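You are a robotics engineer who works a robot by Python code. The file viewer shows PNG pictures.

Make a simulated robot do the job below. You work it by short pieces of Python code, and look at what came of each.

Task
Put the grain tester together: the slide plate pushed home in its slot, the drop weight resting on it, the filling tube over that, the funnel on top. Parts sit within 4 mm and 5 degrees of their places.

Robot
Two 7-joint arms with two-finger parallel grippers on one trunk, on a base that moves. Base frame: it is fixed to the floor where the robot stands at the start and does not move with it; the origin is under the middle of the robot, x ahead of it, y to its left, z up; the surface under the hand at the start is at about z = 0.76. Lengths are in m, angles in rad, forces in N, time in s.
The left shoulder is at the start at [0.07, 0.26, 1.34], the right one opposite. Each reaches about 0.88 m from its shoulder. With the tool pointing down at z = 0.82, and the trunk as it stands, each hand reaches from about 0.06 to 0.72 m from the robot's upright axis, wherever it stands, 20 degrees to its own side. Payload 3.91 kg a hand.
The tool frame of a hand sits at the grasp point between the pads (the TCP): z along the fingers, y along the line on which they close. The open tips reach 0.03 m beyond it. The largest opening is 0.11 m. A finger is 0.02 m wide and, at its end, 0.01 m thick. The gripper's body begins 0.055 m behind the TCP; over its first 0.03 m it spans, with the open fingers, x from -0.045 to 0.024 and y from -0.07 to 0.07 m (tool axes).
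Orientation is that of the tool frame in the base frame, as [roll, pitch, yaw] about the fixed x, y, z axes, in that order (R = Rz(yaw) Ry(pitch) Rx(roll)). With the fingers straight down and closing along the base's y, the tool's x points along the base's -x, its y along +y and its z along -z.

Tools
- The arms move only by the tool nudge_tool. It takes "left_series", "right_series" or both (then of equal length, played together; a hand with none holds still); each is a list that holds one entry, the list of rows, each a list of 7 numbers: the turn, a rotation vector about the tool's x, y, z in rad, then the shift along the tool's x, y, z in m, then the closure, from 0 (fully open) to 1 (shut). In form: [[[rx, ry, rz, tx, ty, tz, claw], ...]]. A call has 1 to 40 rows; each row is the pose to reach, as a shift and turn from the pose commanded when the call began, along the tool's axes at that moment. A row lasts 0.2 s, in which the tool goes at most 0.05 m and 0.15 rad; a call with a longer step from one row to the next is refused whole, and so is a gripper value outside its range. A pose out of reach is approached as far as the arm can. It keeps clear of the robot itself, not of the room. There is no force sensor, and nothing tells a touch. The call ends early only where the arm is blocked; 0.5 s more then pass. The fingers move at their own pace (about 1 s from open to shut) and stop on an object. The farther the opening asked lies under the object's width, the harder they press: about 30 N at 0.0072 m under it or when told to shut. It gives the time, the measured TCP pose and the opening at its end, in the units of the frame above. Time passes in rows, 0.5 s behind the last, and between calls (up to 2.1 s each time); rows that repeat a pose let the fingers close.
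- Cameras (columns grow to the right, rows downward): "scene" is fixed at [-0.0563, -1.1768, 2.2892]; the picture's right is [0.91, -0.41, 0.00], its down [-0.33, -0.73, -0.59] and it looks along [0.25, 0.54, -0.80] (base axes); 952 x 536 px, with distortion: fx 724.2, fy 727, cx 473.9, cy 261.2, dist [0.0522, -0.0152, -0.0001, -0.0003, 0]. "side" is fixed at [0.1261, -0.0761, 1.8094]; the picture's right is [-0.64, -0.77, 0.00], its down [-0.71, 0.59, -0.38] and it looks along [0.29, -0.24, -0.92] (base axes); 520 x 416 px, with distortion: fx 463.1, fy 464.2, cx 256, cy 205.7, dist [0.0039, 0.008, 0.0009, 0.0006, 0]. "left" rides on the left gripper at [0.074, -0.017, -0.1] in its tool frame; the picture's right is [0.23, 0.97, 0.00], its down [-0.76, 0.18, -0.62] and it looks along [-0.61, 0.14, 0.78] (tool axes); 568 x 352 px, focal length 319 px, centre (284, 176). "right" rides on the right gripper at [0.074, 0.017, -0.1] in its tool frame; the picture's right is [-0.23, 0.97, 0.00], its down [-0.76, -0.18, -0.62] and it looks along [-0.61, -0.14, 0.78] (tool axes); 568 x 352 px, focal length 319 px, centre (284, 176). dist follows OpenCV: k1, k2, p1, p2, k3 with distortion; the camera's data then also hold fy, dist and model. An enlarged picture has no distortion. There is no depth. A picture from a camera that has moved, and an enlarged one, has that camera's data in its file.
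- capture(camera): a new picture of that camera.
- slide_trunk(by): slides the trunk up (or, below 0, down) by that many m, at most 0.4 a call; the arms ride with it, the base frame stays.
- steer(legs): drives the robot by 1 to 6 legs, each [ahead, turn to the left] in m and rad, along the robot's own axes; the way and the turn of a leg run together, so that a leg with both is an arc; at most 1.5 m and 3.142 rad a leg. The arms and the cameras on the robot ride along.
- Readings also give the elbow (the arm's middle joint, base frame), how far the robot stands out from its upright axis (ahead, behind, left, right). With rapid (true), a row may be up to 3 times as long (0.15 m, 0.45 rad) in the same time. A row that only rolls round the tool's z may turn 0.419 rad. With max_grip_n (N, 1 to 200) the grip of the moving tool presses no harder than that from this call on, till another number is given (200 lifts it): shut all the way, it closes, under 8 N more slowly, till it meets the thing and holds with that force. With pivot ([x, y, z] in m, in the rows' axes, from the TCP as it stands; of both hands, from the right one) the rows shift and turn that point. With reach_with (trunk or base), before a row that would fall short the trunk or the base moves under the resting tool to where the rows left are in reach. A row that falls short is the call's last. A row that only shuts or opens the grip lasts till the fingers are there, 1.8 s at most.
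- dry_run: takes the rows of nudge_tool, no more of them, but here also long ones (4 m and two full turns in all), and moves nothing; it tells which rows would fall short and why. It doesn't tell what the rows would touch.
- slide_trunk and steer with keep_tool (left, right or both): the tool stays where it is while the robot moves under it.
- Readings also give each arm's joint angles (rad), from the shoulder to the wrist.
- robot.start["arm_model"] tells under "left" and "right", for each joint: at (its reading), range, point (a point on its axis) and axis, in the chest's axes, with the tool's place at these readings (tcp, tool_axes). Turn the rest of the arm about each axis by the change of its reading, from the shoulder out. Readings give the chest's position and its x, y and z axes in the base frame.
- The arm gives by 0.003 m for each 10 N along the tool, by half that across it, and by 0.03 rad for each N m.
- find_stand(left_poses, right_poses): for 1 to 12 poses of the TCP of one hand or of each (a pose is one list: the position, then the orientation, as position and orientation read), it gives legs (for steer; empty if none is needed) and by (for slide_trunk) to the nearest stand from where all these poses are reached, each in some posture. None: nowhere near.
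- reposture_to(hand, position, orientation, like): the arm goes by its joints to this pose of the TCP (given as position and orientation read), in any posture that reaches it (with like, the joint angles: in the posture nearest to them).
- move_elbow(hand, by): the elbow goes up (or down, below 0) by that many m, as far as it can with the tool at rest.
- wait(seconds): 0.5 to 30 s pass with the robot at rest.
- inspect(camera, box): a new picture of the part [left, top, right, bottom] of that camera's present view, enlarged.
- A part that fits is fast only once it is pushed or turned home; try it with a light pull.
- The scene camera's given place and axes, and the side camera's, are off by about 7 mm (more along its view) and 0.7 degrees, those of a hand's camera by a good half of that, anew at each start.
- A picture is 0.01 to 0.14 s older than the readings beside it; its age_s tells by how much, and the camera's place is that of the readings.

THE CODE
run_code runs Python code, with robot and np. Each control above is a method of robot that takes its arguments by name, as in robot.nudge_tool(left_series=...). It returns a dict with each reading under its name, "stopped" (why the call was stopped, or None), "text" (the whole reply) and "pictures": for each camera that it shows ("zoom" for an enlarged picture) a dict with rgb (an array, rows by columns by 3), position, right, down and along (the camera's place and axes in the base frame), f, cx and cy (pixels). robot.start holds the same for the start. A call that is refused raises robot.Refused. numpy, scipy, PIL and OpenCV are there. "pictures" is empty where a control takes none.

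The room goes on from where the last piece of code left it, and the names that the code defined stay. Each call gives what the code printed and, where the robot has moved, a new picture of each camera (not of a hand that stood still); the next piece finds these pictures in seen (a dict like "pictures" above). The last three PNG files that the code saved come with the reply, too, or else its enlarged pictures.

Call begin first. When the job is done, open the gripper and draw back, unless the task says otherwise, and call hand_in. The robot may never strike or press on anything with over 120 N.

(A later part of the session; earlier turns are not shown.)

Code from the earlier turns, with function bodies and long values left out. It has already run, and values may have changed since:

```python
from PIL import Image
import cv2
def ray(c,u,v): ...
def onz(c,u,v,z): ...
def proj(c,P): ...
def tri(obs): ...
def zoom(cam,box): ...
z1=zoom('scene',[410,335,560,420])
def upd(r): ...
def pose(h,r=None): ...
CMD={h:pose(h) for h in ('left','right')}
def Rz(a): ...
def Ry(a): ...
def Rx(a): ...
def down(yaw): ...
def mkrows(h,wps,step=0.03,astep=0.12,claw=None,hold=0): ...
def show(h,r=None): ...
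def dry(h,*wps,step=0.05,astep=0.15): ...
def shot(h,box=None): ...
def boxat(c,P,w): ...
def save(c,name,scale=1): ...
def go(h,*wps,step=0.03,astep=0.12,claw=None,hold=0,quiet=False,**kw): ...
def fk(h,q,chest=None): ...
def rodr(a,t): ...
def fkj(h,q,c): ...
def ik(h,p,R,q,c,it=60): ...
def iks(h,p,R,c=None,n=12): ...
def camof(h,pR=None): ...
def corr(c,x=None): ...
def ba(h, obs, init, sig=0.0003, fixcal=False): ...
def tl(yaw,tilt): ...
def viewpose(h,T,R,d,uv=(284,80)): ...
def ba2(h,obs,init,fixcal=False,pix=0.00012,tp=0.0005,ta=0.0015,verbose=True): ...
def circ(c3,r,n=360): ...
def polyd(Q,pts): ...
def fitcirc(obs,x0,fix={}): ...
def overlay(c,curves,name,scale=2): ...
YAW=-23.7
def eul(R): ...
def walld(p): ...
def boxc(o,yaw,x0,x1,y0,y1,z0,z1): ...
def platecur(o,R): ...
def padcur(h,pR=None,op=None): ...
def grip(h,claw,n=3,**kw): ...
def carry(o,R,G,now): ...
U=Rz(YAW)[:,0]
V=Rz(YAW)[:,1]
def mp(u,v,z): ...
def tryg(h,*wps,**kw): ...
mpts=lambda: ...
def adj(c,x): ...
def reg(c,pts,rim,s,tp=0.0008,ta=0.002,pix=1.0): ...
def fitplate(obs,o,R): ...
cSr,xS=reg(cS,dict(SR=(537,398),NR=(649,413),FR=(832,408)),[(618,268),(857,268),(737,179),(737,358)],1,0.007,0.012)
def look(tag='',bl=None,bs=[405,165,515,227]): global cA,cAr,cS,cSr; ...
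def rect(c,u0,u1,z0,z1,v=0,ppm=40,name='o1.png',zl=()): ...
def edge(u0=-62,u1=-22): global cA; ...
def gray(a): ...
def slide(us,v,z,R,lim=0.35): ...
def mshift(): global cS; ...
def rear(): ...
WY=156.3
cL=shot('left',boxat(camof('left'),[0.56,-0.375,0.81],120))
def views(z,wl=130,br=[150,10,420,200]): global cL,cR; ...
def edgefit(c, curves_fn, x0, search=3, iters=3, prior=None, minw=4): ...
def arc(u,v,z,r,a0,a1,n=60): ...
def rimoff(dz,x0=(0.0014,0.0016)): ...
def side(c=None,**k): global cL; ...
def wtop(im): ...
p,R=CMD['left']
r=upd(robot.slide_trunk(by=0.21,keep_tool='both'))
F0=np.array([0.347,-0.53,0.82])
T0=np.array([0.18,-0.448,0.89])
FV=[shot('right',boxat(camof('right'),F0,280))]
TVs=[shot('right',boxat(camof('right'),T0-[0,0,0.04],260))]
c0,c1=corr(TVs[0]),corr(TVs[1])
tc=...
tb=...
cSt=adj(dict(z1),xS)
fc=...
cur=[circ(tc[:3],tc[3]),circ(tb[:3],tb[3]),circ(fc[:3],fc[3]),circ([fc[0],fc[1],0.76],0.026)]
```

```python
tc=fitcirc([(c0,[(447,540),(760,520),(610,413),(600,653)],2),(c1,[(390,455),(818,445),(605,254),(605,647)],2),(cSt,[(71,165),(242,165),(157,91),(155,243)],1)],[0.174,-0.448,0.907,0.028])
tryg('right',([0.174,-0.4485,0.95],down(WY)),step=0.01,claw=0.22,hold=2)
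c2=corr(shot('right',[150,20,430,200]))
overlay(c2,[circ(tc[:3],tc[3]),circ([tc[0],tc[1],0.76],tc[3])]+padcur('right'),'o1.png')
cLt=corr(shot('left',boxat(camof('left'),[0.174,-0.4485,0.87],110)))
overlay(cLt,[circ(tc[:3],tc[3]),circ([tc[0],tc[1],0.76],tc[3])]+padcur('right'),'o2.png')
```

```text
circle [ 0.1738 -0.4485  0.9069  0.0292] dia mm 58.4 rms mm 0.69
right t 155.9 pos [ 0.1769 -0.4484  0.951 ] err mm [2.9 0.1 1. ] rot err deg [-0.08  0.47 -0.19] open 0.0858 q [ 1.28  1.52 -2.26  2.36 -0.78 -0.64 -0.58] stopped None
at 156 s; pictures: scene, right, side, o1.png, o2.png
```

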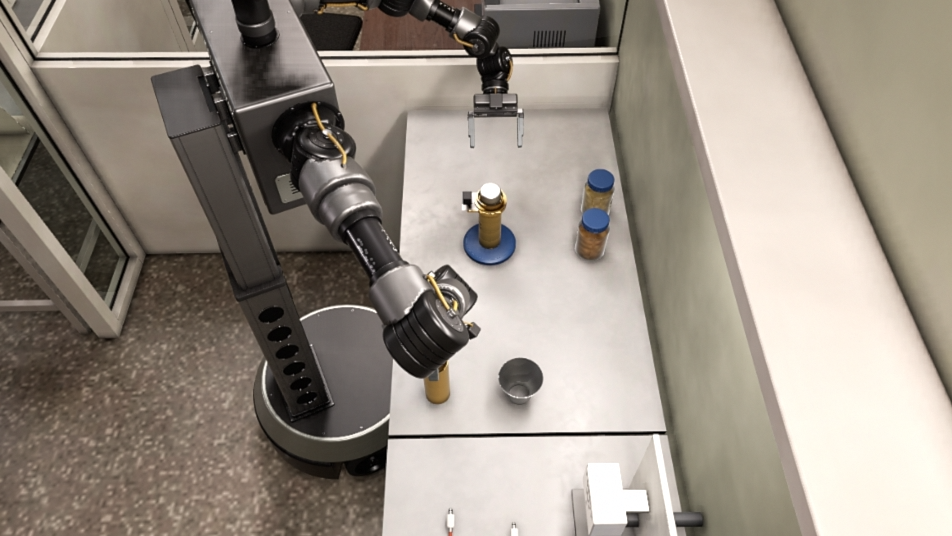

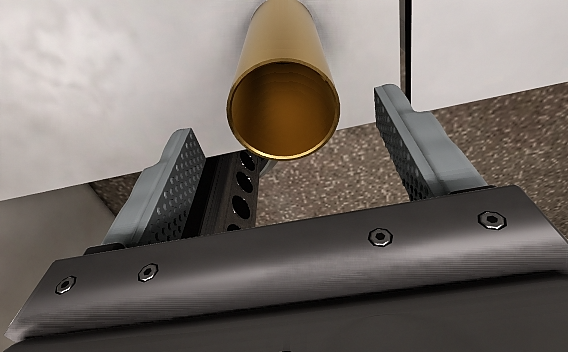

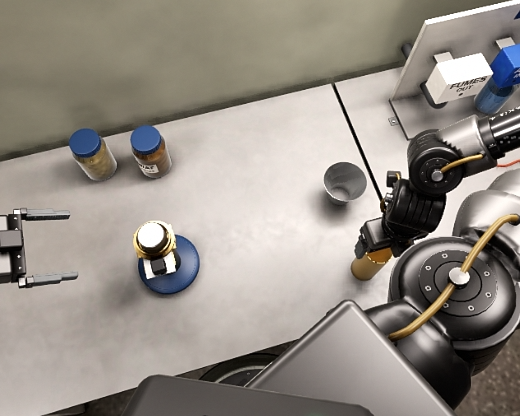

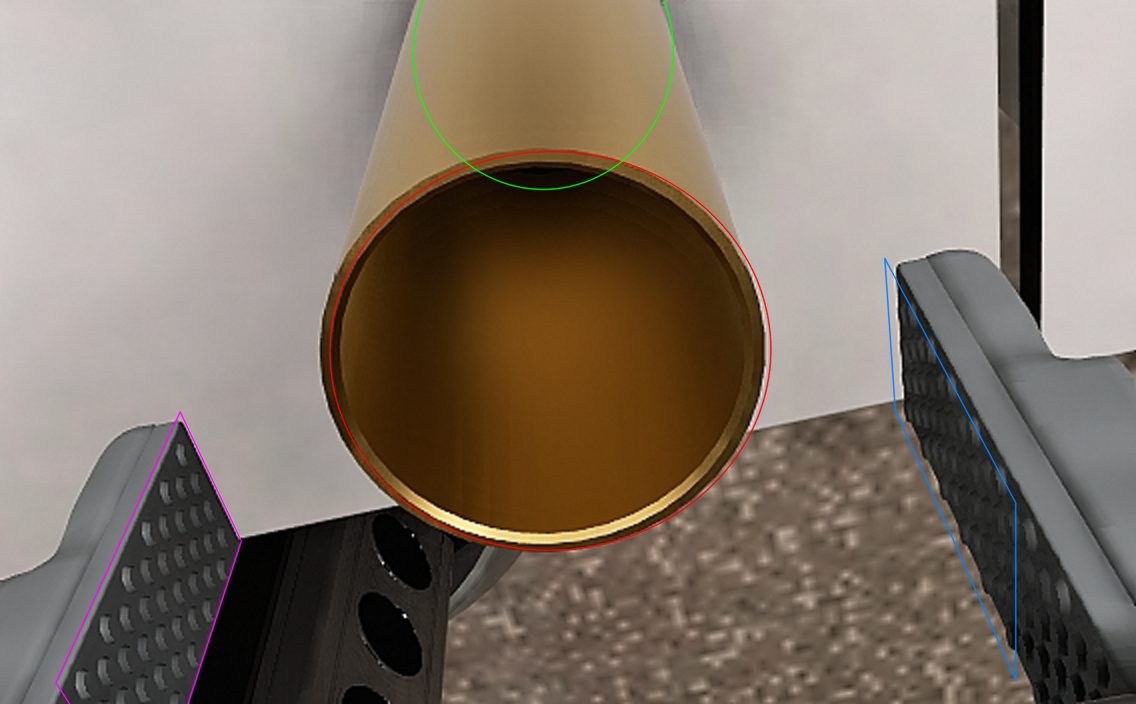

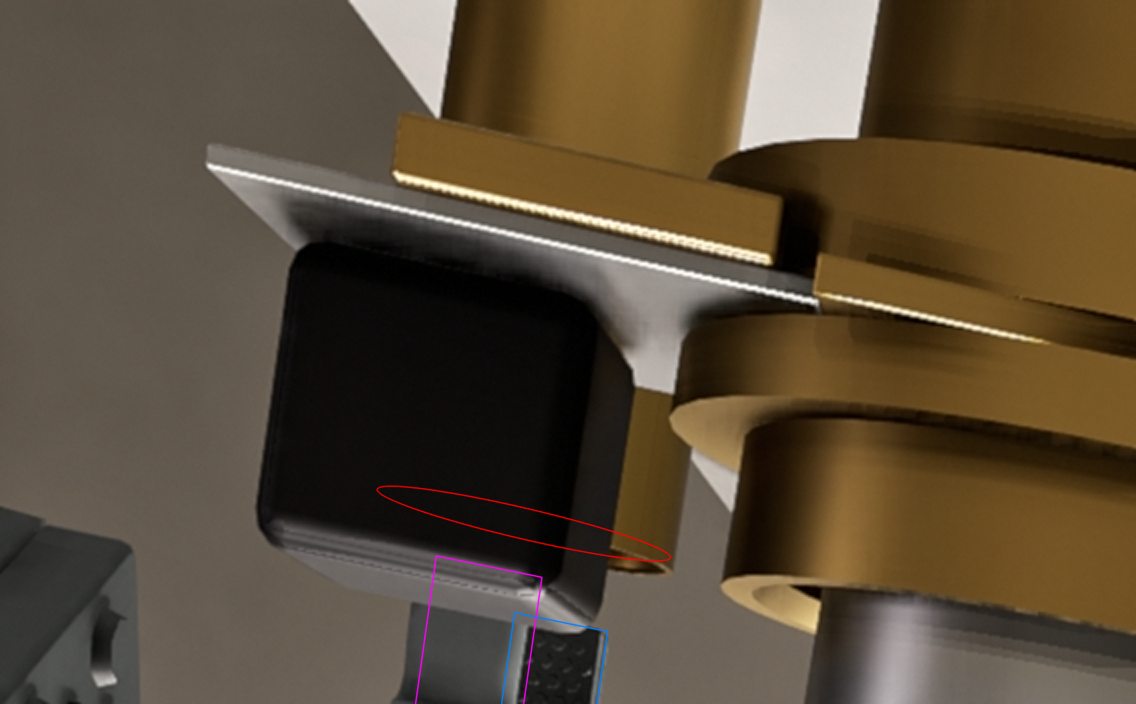

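```python
TG=np.array([0.174,-0.4485,0.90])-U*0.0008+V*0.0004
tryg('right',(TG,down(WY)),step=0.008,hold=2)
ca=shot('right',[140,30,440,230]); save(ca,'o1.png',1.5)
grip('right',0.41,2)
grip('right',1.0,3,max_grip_n=30)
G2=pose('right')
cb_=shot('right',[140,30,440,230]); save(cb_,'o2.png',1.5)
tryg('right',(TG+[0.003,0,0.03],down(WY)),step=0.008,hold=2)
cc_=shot('right',[140,30,440,230]); save(cc_,'o3.png',1.5)
```

```text
right t 157.7 pos [ 0.1746 -0.4477  0.9012] err mm [1.2 0.1 1.2] rot err deg [-0.08  0.47 -0.25] open 0.0858 q [ 0.94  1.41 -2.09  2.21 -0.56 -0.66 -0.7 ] stopped None
right t 158.7 pos [ 0.1747 -0.4477  0.9011] err mm [1.3 0.1 1.1] rot err deg [-0.08  0.47 -0.25] open 0.0649 q [ 0.94  1.41 -2.09  2.21 -0.56 -0.66 -0.7 ] stopped None
right t 160.2 pos [ 0.1745 -0.4476  0.9009] err mm [1.1 0.2 0.9] rot err deg [-0.32  0.08 -0.31] open 0.0566 q [ 0.93  1.42 -2.09  2.21 -0.55 -0.67 -0.71] stopped None
right t 161.5 pos [ 0.1799 -0.4457  0.9313] err mm [3.5 2.1 1.3] rot err deg [-0.32  0.08 -0.31] open 0.0566 q [ 1.    1.47 -2.04  2.3  -0.69 -0.66 -0.63] stopped None
at 162 s; pictures: scene, right, side, o1.png, o2.png, o3.png
```

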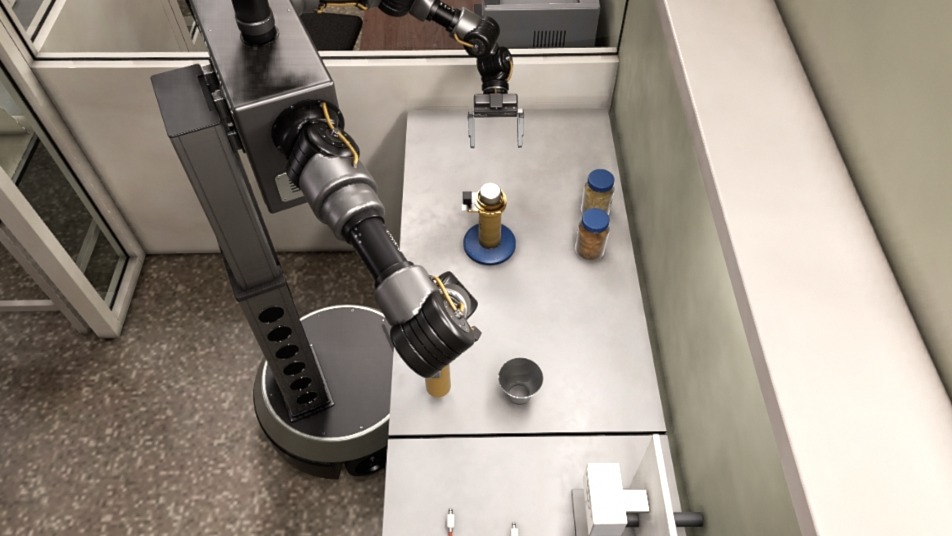

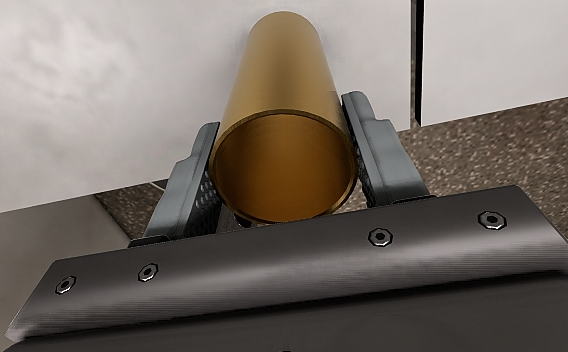

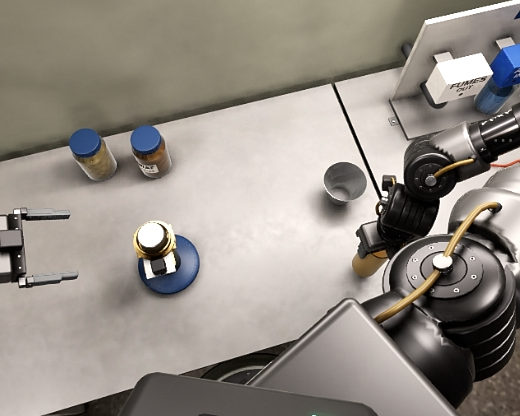

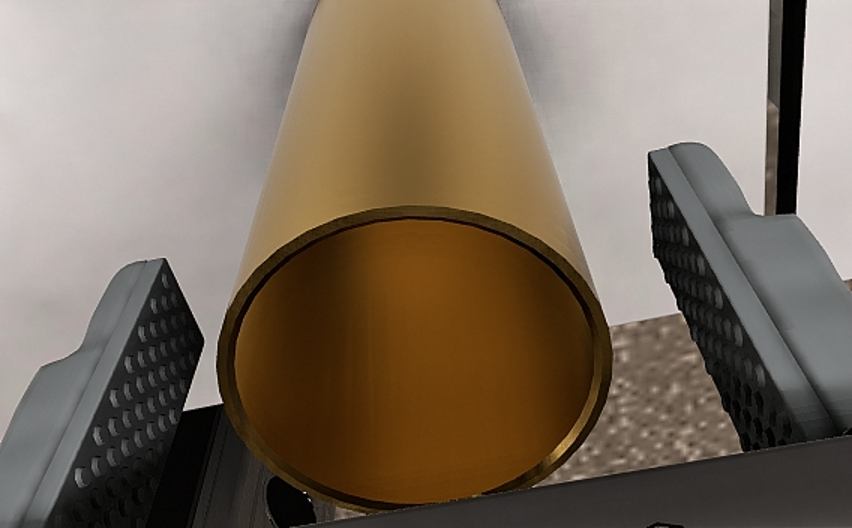

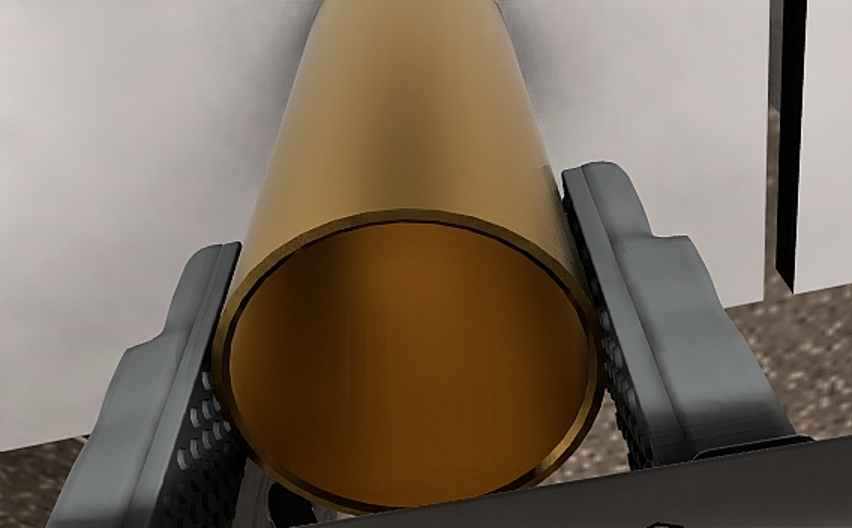

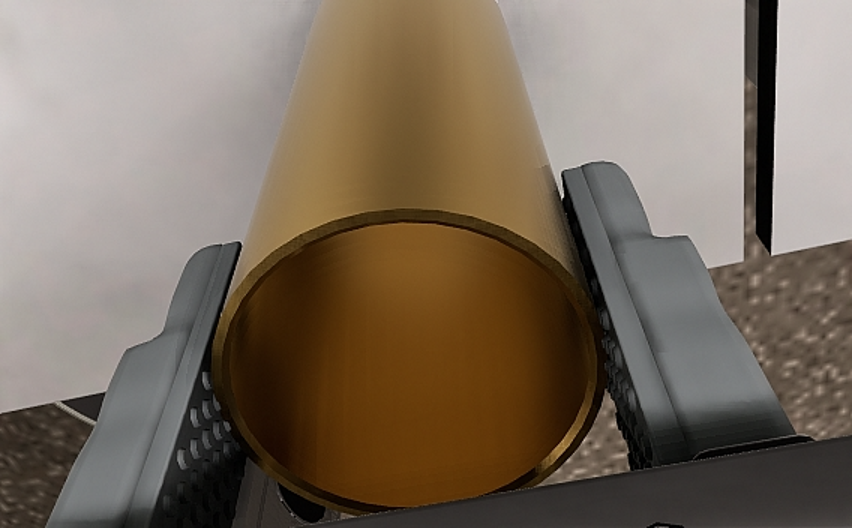

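```python
tryg('right',([0.19,-0.44,0.97],None),([0.28,-0.39,1.03],None),([0.39,-0.31,1.13],None),step=0.02)
tryg('right',(mp(-0.001,-0.002,1.14),down(WY)),step=0.02)
go('right',(mp(-0.001,-0.002,1.122),down(WY)),step=0.006,hold=2)
p,R=CMD['left']
go('left',(p-U*0.006+np.array([0,0,-0.008]),R),hold=1)
def side2(z=0.975,z0=10,z1=75,w=130,name='o1.png',ppm=12):
    global cL
    cL=shot('left',boxat(camof('left'),mp(0,0,z),w)); return rect(corr(cL),-50,50,z0,z1,ppm=ppm,name=name)
side2()
cL2=shot('left',boxat(camof('left'),mp(0,0,1.01),330)); rect(corr(cL2),-70,70,0,150,ppm=6,name='o2.png')
cR=shot('right',[200,0,380,112]); save(cR,'o3.png',2)
```

```text
right t 165.7 pos [ 0.3938 -0.3083  1.1294] err mm [ 3.8  1.7 -0.6] rot err deg [-0.21  0.03 -0.31] open 0.0566 q [ 1.91  0.84 -2.03  2.34 -1.27  0.02  0.3 ] stopped None
right t 169.2 pos [ 0.4669 -0.1069  1.1401] err mm [1.  1.8 0.1] rot err deg [-0.27  0.18 -0.31] open 0.0566 q [ 1.85  0.26 -1.91  1.94 -1.23  0.16  0.51] stopped None
right t 170.5 pos [ 0.4694 -0.1073  1.1202] err mm [ 3.5  1.4 -1.8] rot err deg [-0.27  0.18 -0.31] open 0.0566 q [ 1.81  0.26 -1.92  1.92 -1.22  0.12  0.5 ] stopped None
left t 171.2 pos [0.5479 0.0396 0.9895] err mm [ 5.  -2.2  1.5] rot err deg [ 0.13 -0.01 -0.03] open 0.1101 q [ 1.26  0.29 -1.88  1.   -0.6   0.92  0.57] stopped None
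at 171 s; pictures: scene, right, left, side, o1.png, o2.png, o3.png
```

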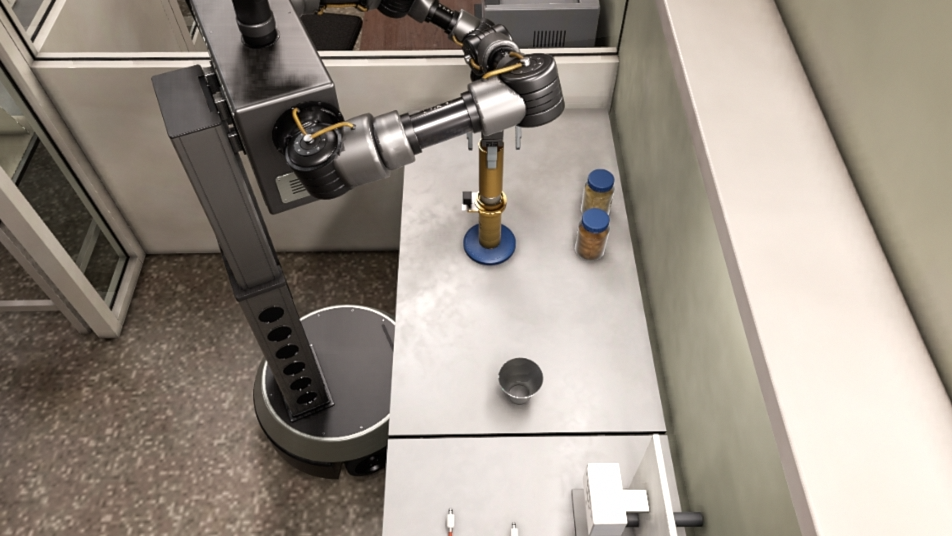

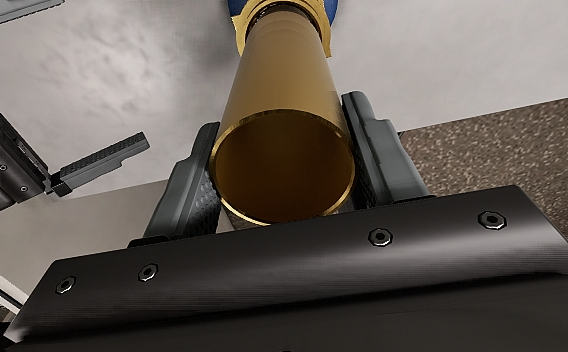

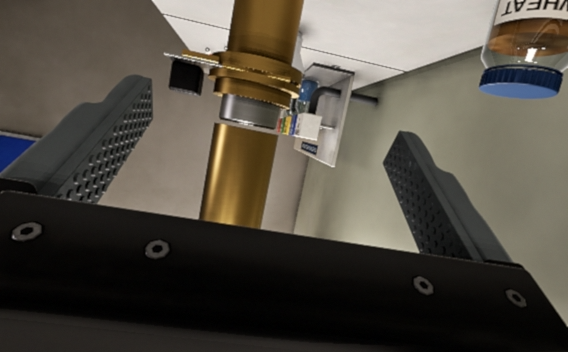

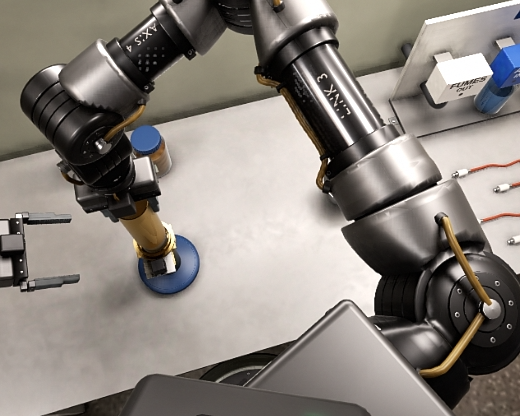

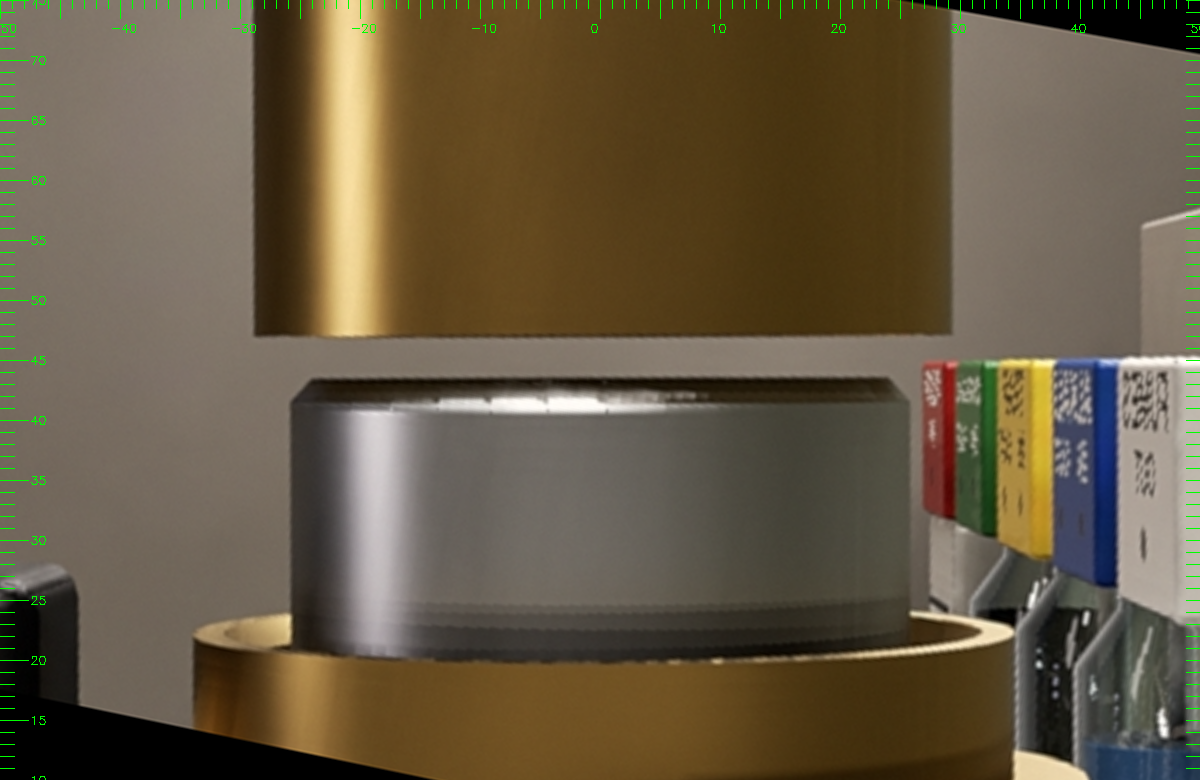

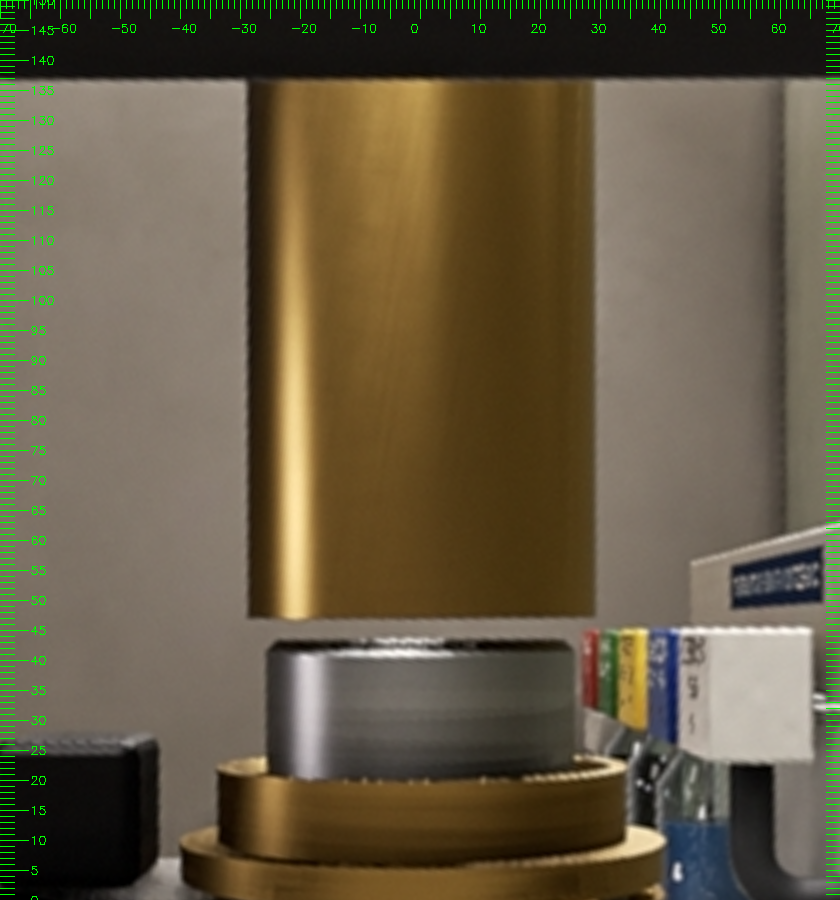

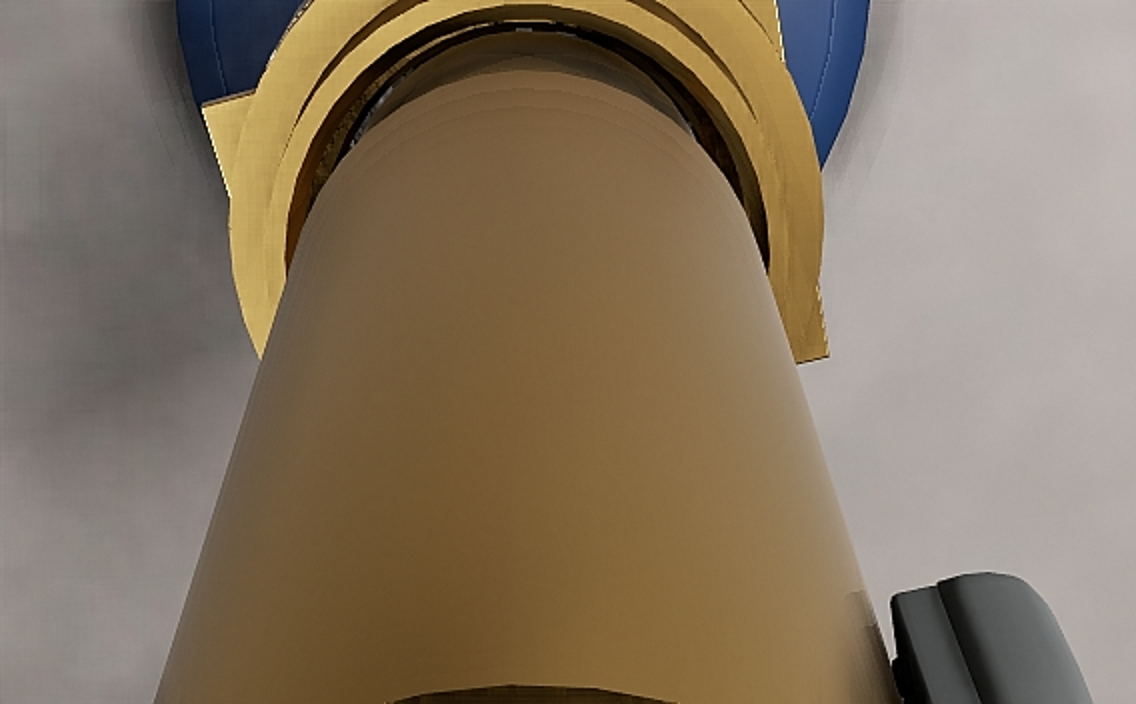

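```python
cRr,_=reg(corr(cR),dict(FL=(202,108),NR=(829,356)),[],2)
xr=edgefit(cRr,lambda x:[arc(x[0],x[1],0.9543,0.0314,-80,95)],[0,0],search=4)
def sil(x,r,z0,z1,c):
    d=(c['position']-mp(x[0],x[1],0)); d[2]=0; L=np.linalg.norm(d); a=np.degrees(np.arctan2(d@V,d@U)); b=np.degrees(np.arccos(r/L))
    return [np.array([arc(x[0],x[1],z,r,a+s*b,a+s*b,1)[0] for z in np.linspace(z0,z1,30)]) for s in(1,-1)]
xb=edgefit(cRr,lambda x:[arc(x[0],x[1],0.979,0.029,-45,65)],[0,0],search=5)
xs=edgefit(cRr,lambda x:sil([xb[0],x[0]],x[1],0.981,1.01,cRr),[xb[1],0.029],search=5)
xs2=edgefit(cRr,lambda x:sil([xb[0],x[0]],x[1],1.04,1.07,cRr),[xb[1],0.029],search=8)
overlay(cRr,[arc(*xr,0.9543,0.0314,0,360),arc(*xb,0.979,0.029,0,360)]+sil([xb[0],xs[0]],xs[1],0.981,1.08,cRr),'o1.png')
```

```text
reg [ 0.393  -0.2139 -0.5593] [-0.0437 -0.0335 -0.1158] rms 0.5512260167835721
edgefit [0.01 0.07] n 55 / 60 med px 0.24
edgefit [-0.02  0.19] n 58 / 60 med px 0.22
edgefit [ 0.22 29.04] n 59 / 60 med px 0.25
edgefit [ 0.42 28.94] n 60 / 60 med px 0.23
at 171 s; pictures: o1.png
```

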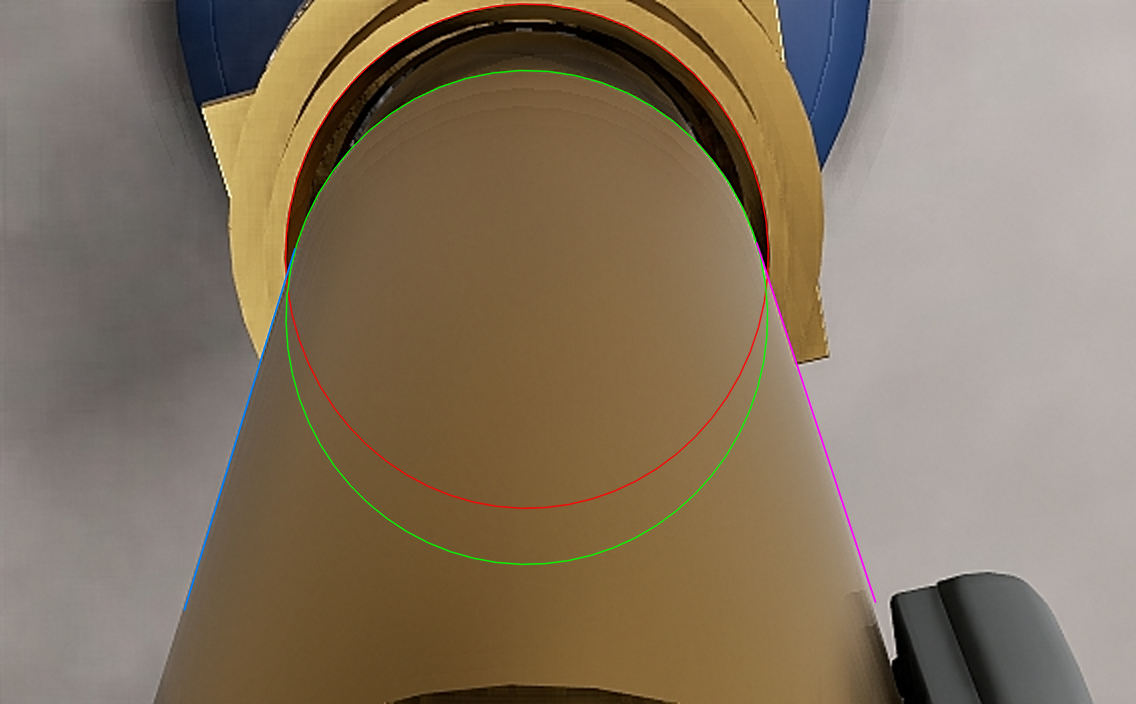

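```python
def lower(zs,u_,v_,R,lim=0.25,lag=3.5):
    for z in zs:
        go('right',(mp(u_,v_,z),R),step=0.001,hold=0,quiet=True)
        s,q=mshift(); e=Rz(-YAW)@(pose('right')[0]-CMD['right'][0])*1e3
        print('%.4f'%z,'err',np.round(e,1),'measure',np.round(s,2),round(float(q),2))
        if np.linalg.norm(s)>lim or e[2]>lag: print('STOP'); return False
    return True
ims=[]
ok=lower([1.119,1.117,1.115,1.113],-0.001,-0.0021,down(WY),lag=2.5); ims.append(side2(z0=15,z1=50,name=None))
if ok:
    ok=lower([1.109,1.105,1.101],-0.001,-0.0021,down(WY),lag=2.5); ims.append(side2(z0=15,z1=50,name=None))
Image.fromarray(np.vstack(ims)).save('o1.png')
cR=shot('right',[200,0,380,112]); save(cR,'o3.png',2)
```

```text
1.1190 err [ 2.7  3.3 -0.1] measure [0.01 0.  ] 0.99
1.1170 err [ 1.8  2.2 -0.4] measure [0.01 0.  ] 0.99
1.1150 err [ 2.   3.  -1.2] measure [0.01 0.  ] 0.99
1.1130 err [ 2.   3.4 -0.4] measure [0.01 0.01] 0.99
1.1090 err [ 0.5  1.7 -0.1] measure [0.01 0.01] 0.99
1.1050 err [ 1.8  2.6 -0.2] measure [0.01 0.01] 0.99
1.1010 err [1.6 2.7 1.3] measure [0.01 0.  ] 0.99
at 179 s; pictures: scene, right, side, o1.png, o3.png
```

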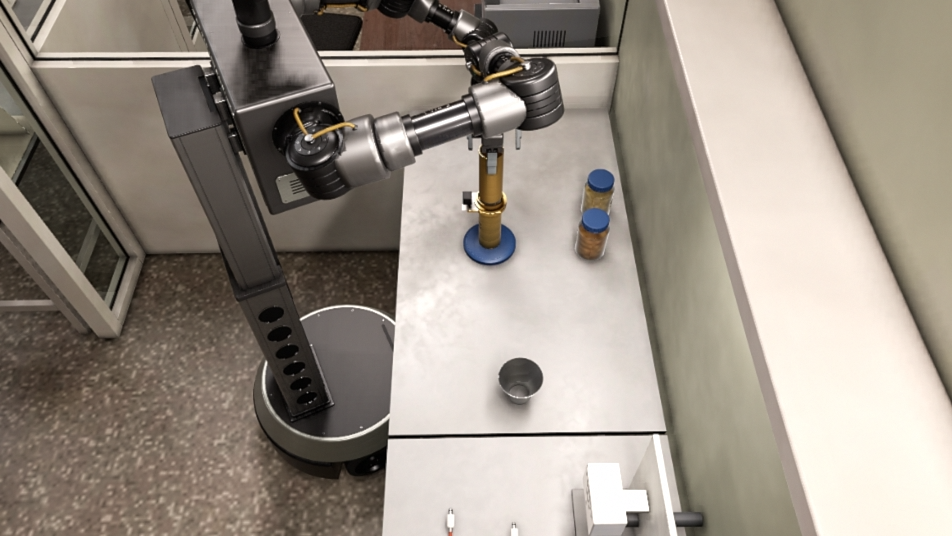

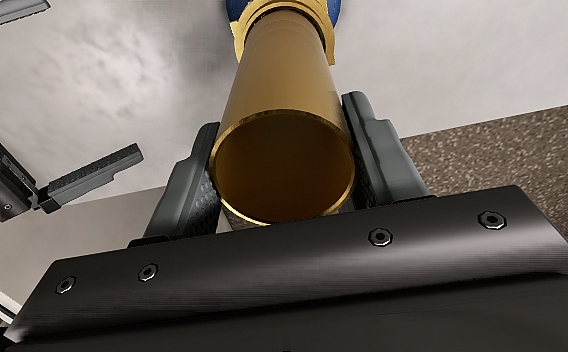

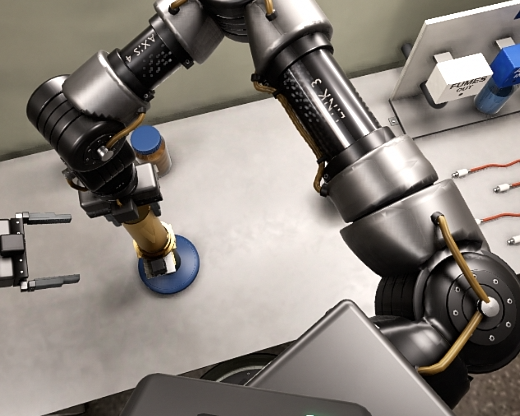

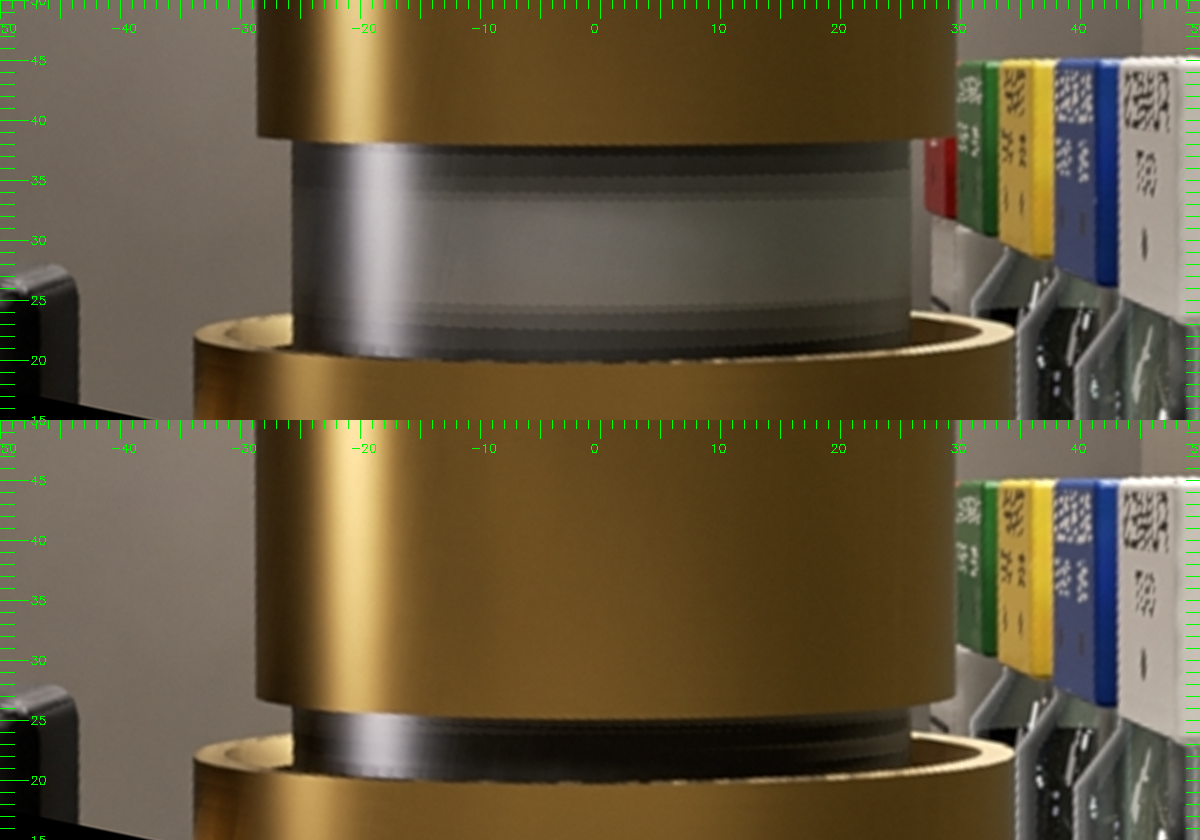

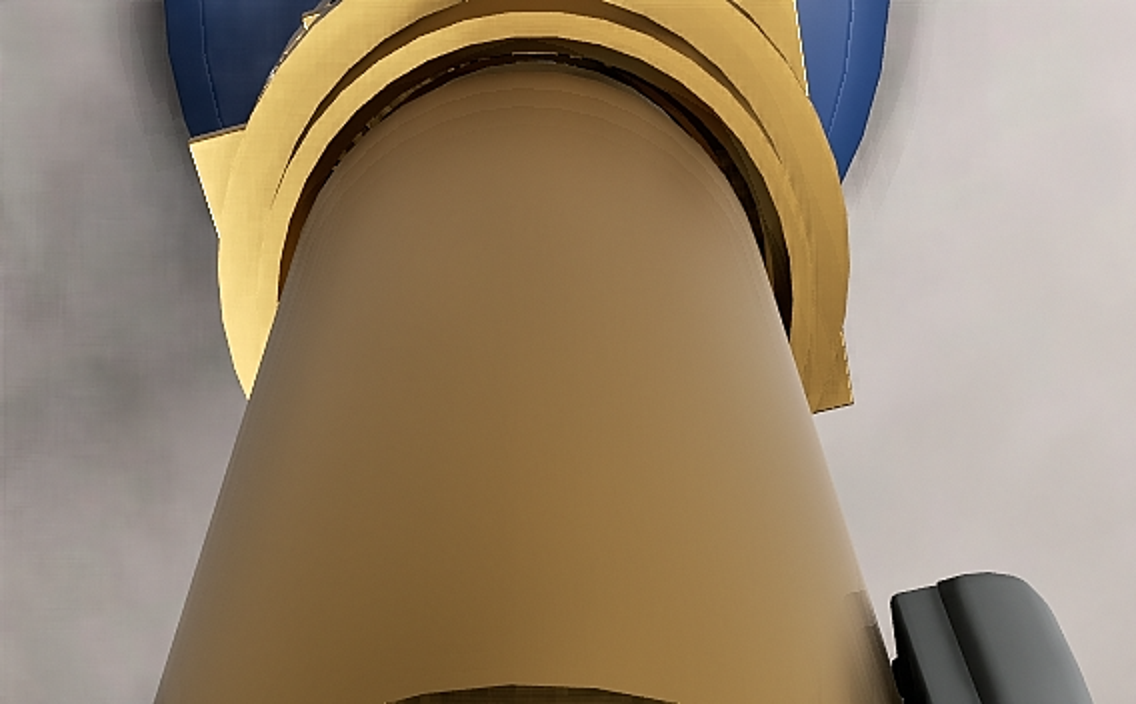

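```python
go('right',(mp(-0.001,-0.0029,1.101),down(WY)),hold=1)
BT=[440,130,550,192]
ref2=shot('scene',BT); save(ref2,'o2.png')
ptop=proj(adj(ref2,xS),mp(0,-0.035,1.085))[0].astype(int); print(ptop)
def track(ref,pt,hw=50,hh=50,s=60):
    c=shot('scene',BT); a=gray(ref['rgb'])[pt[1]-hh:pt[1]+hh,pt[0]-hw:pt[0]+hw]; b=gray(c['rgb'])[pt[1]-hh-10:pt[1]+hh+s,pt[0]-hw-15:pt[0]+hw+15]
    m=cv2.matchTemplate(b,a,cv2.TM_CCOEFF_NORMED); y,x=np.unravel_index(m.argmax(),m.shape)
    sub=lambda l,c,r:0.5*(l-r)/(l-2*c+r)
    dy=y-10+sub(*m[y-1:y+2,x]); cc=adj(ref,xS); k=(proj(cc,mp(0,-0.035,1.07))-proj(cc,mp(0,-0.035,1.08)))[0,1]/10
    return round(dy/k,2),round(float(m.max()),2)
for z in (1.098,1.096,1.094,1.092,1.089,1.087,1.086):
    ok=lower([z],-0.001,-0.0029,down(WY),lag=3.0); d,q=track(ref2,ptop); print('    commanded %.1f  seen'%((1.101-z)*1e3),d,q)
    if not ok or (1.101-z)*1e3-d>2.2: break
side2(z0=0,z1=50)
```

```text
right t 179.1 pos [ 0.4684 -0.1073  1.1002] err mm [ 2.9  2.3 -0.8] rot err deg [-0.27  0.18 -0.31] open 0.0566 q [ 1.78  0.25 -1.96  1.91 -1.2   0.08  0.49] stopped None
[444 337]
1.0980 err [ 1.8  2.7 -1.2] measure [0.01 0.  ] 0.99
    commanded 3.0  seen 2.98 1.0
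1.0960 err [ 1.6  3.4 -1.1] measure [0.01 0.01] 0.99
    commanded 5.0  seen 4.77 1.0
1.0940 err [0.2 2.2 0.6] measure [0.01 0.  ] 0.99
    commanded 7.0  seen 6.72 1.0
1.0920 err [2.1 3.7 0.4] measure [0.01 0.01] 0.99
    commanded 9.0  seen 8.59 1.0
1.0890 err [ 0.5  3.6 -0.2] measure [0.01 0.01] 0.99
    commanded 12.0  seen 11.86 1.0
1.0870 err [ 1.8  2.3 -0.5] measure [0.01 0.01] 0.99
    commanded 14.0  seen 13.96 1.0
1.0860 err [ 2.2  1.  -1.2] measure [0.01 0.  ] 0.99
    commanded 15.0  seen 14.9 1.0
at 185 s; pictures: scene, right, side, o2.png, o1.png
```

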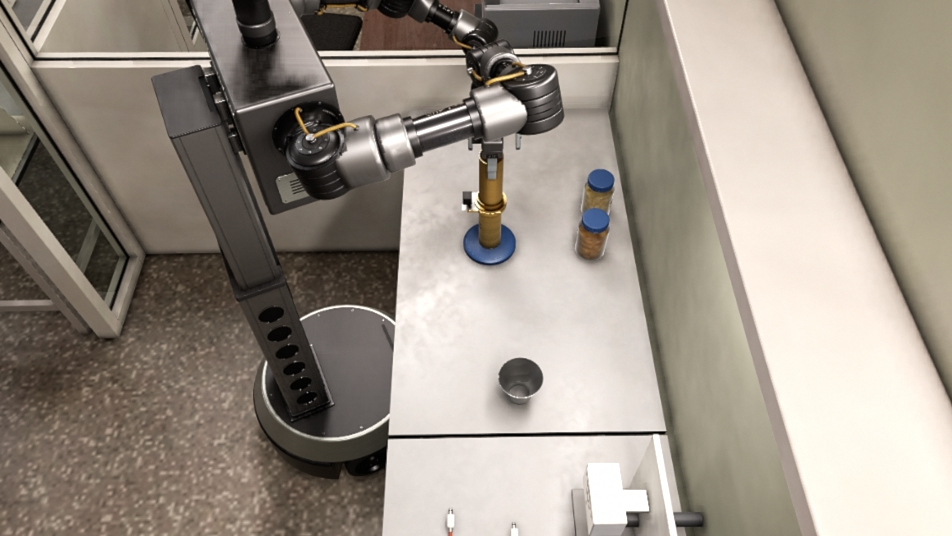

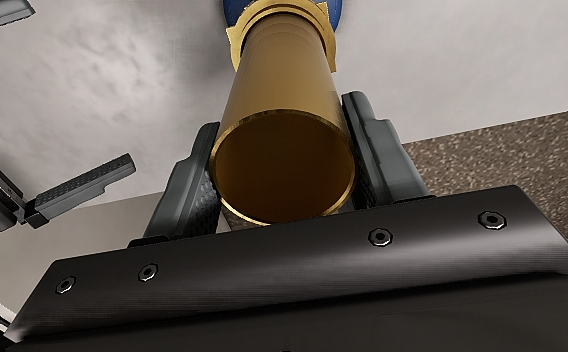

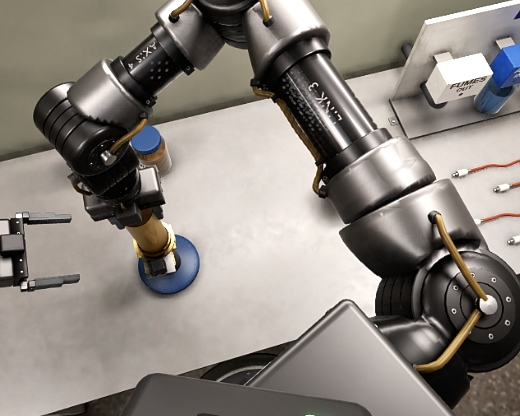

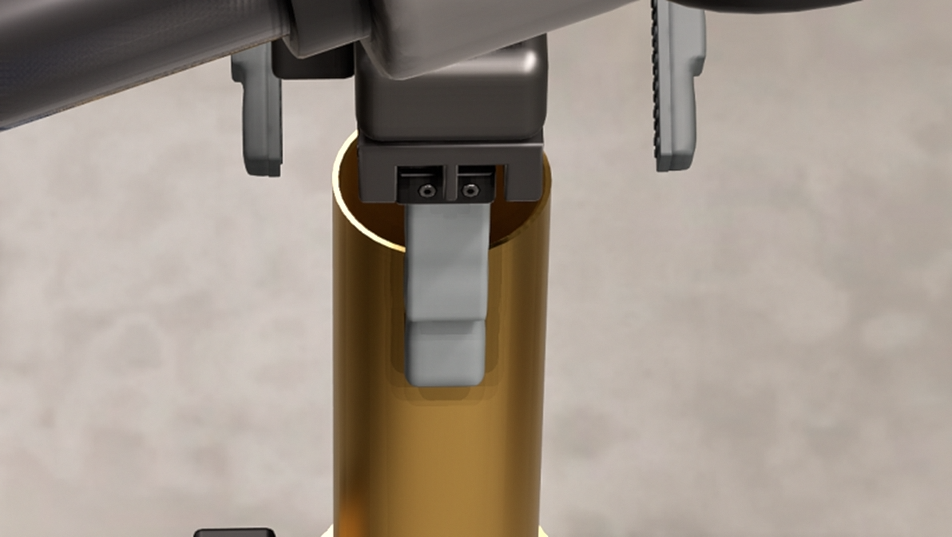

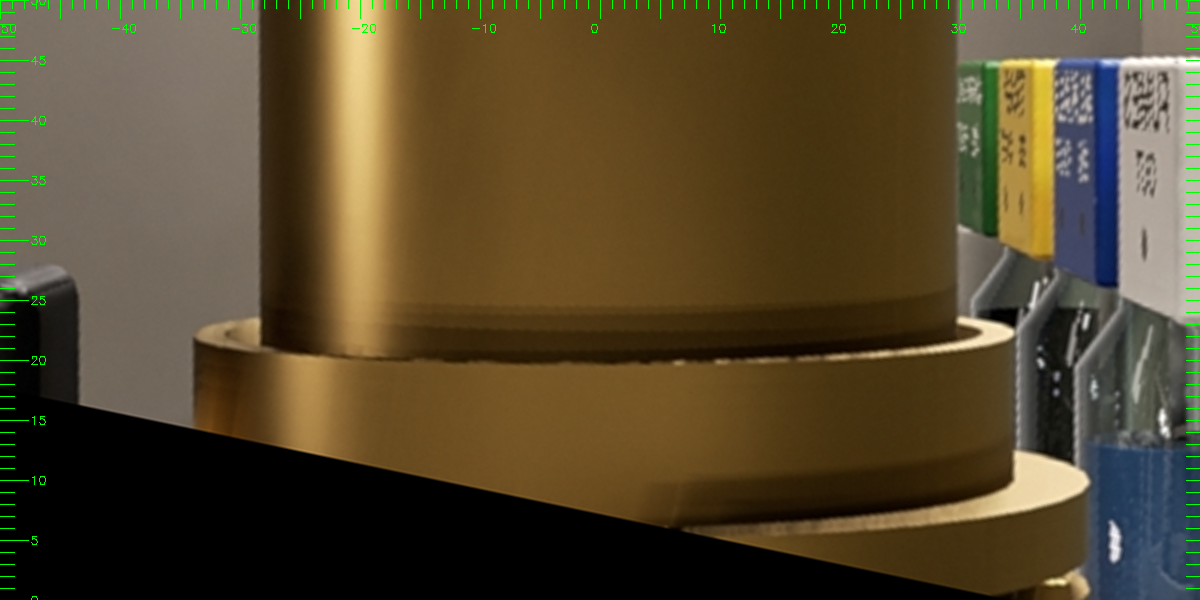

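```python
for z in (1.085,1.084,1.083,1.082,1.081,1.080):
    ok=lower([z],-0.0012,-0.0029,down(WY),lag=3.5); d,q=track(ref2,ptop); print('    commanded %.1f  seen'%((1.101-z)*1e3),d,q)
    if not ok or (1.101-z)*1e3-d>1.3: break
```

```text
1.0850 err [ 2.   3.5 -1. ] measure [0.01 0.01] 0.99
    commanded 16.0  seen 15.68 1.0
1.0840 err [ 1.8  3.5 -0.1] measure [0.01 0.01] 0.99
    commanded 17.0  seen 15.77 1.0
1.0830 err [2.  3.4 0.9] measure [0.02 0.  ] 0.99
    commanded 18.0  seen 15.88 1.0
at 187 s; pictures: scene, side, 368_zoom.png, 370_zoom.png, 371_zoom.png
```

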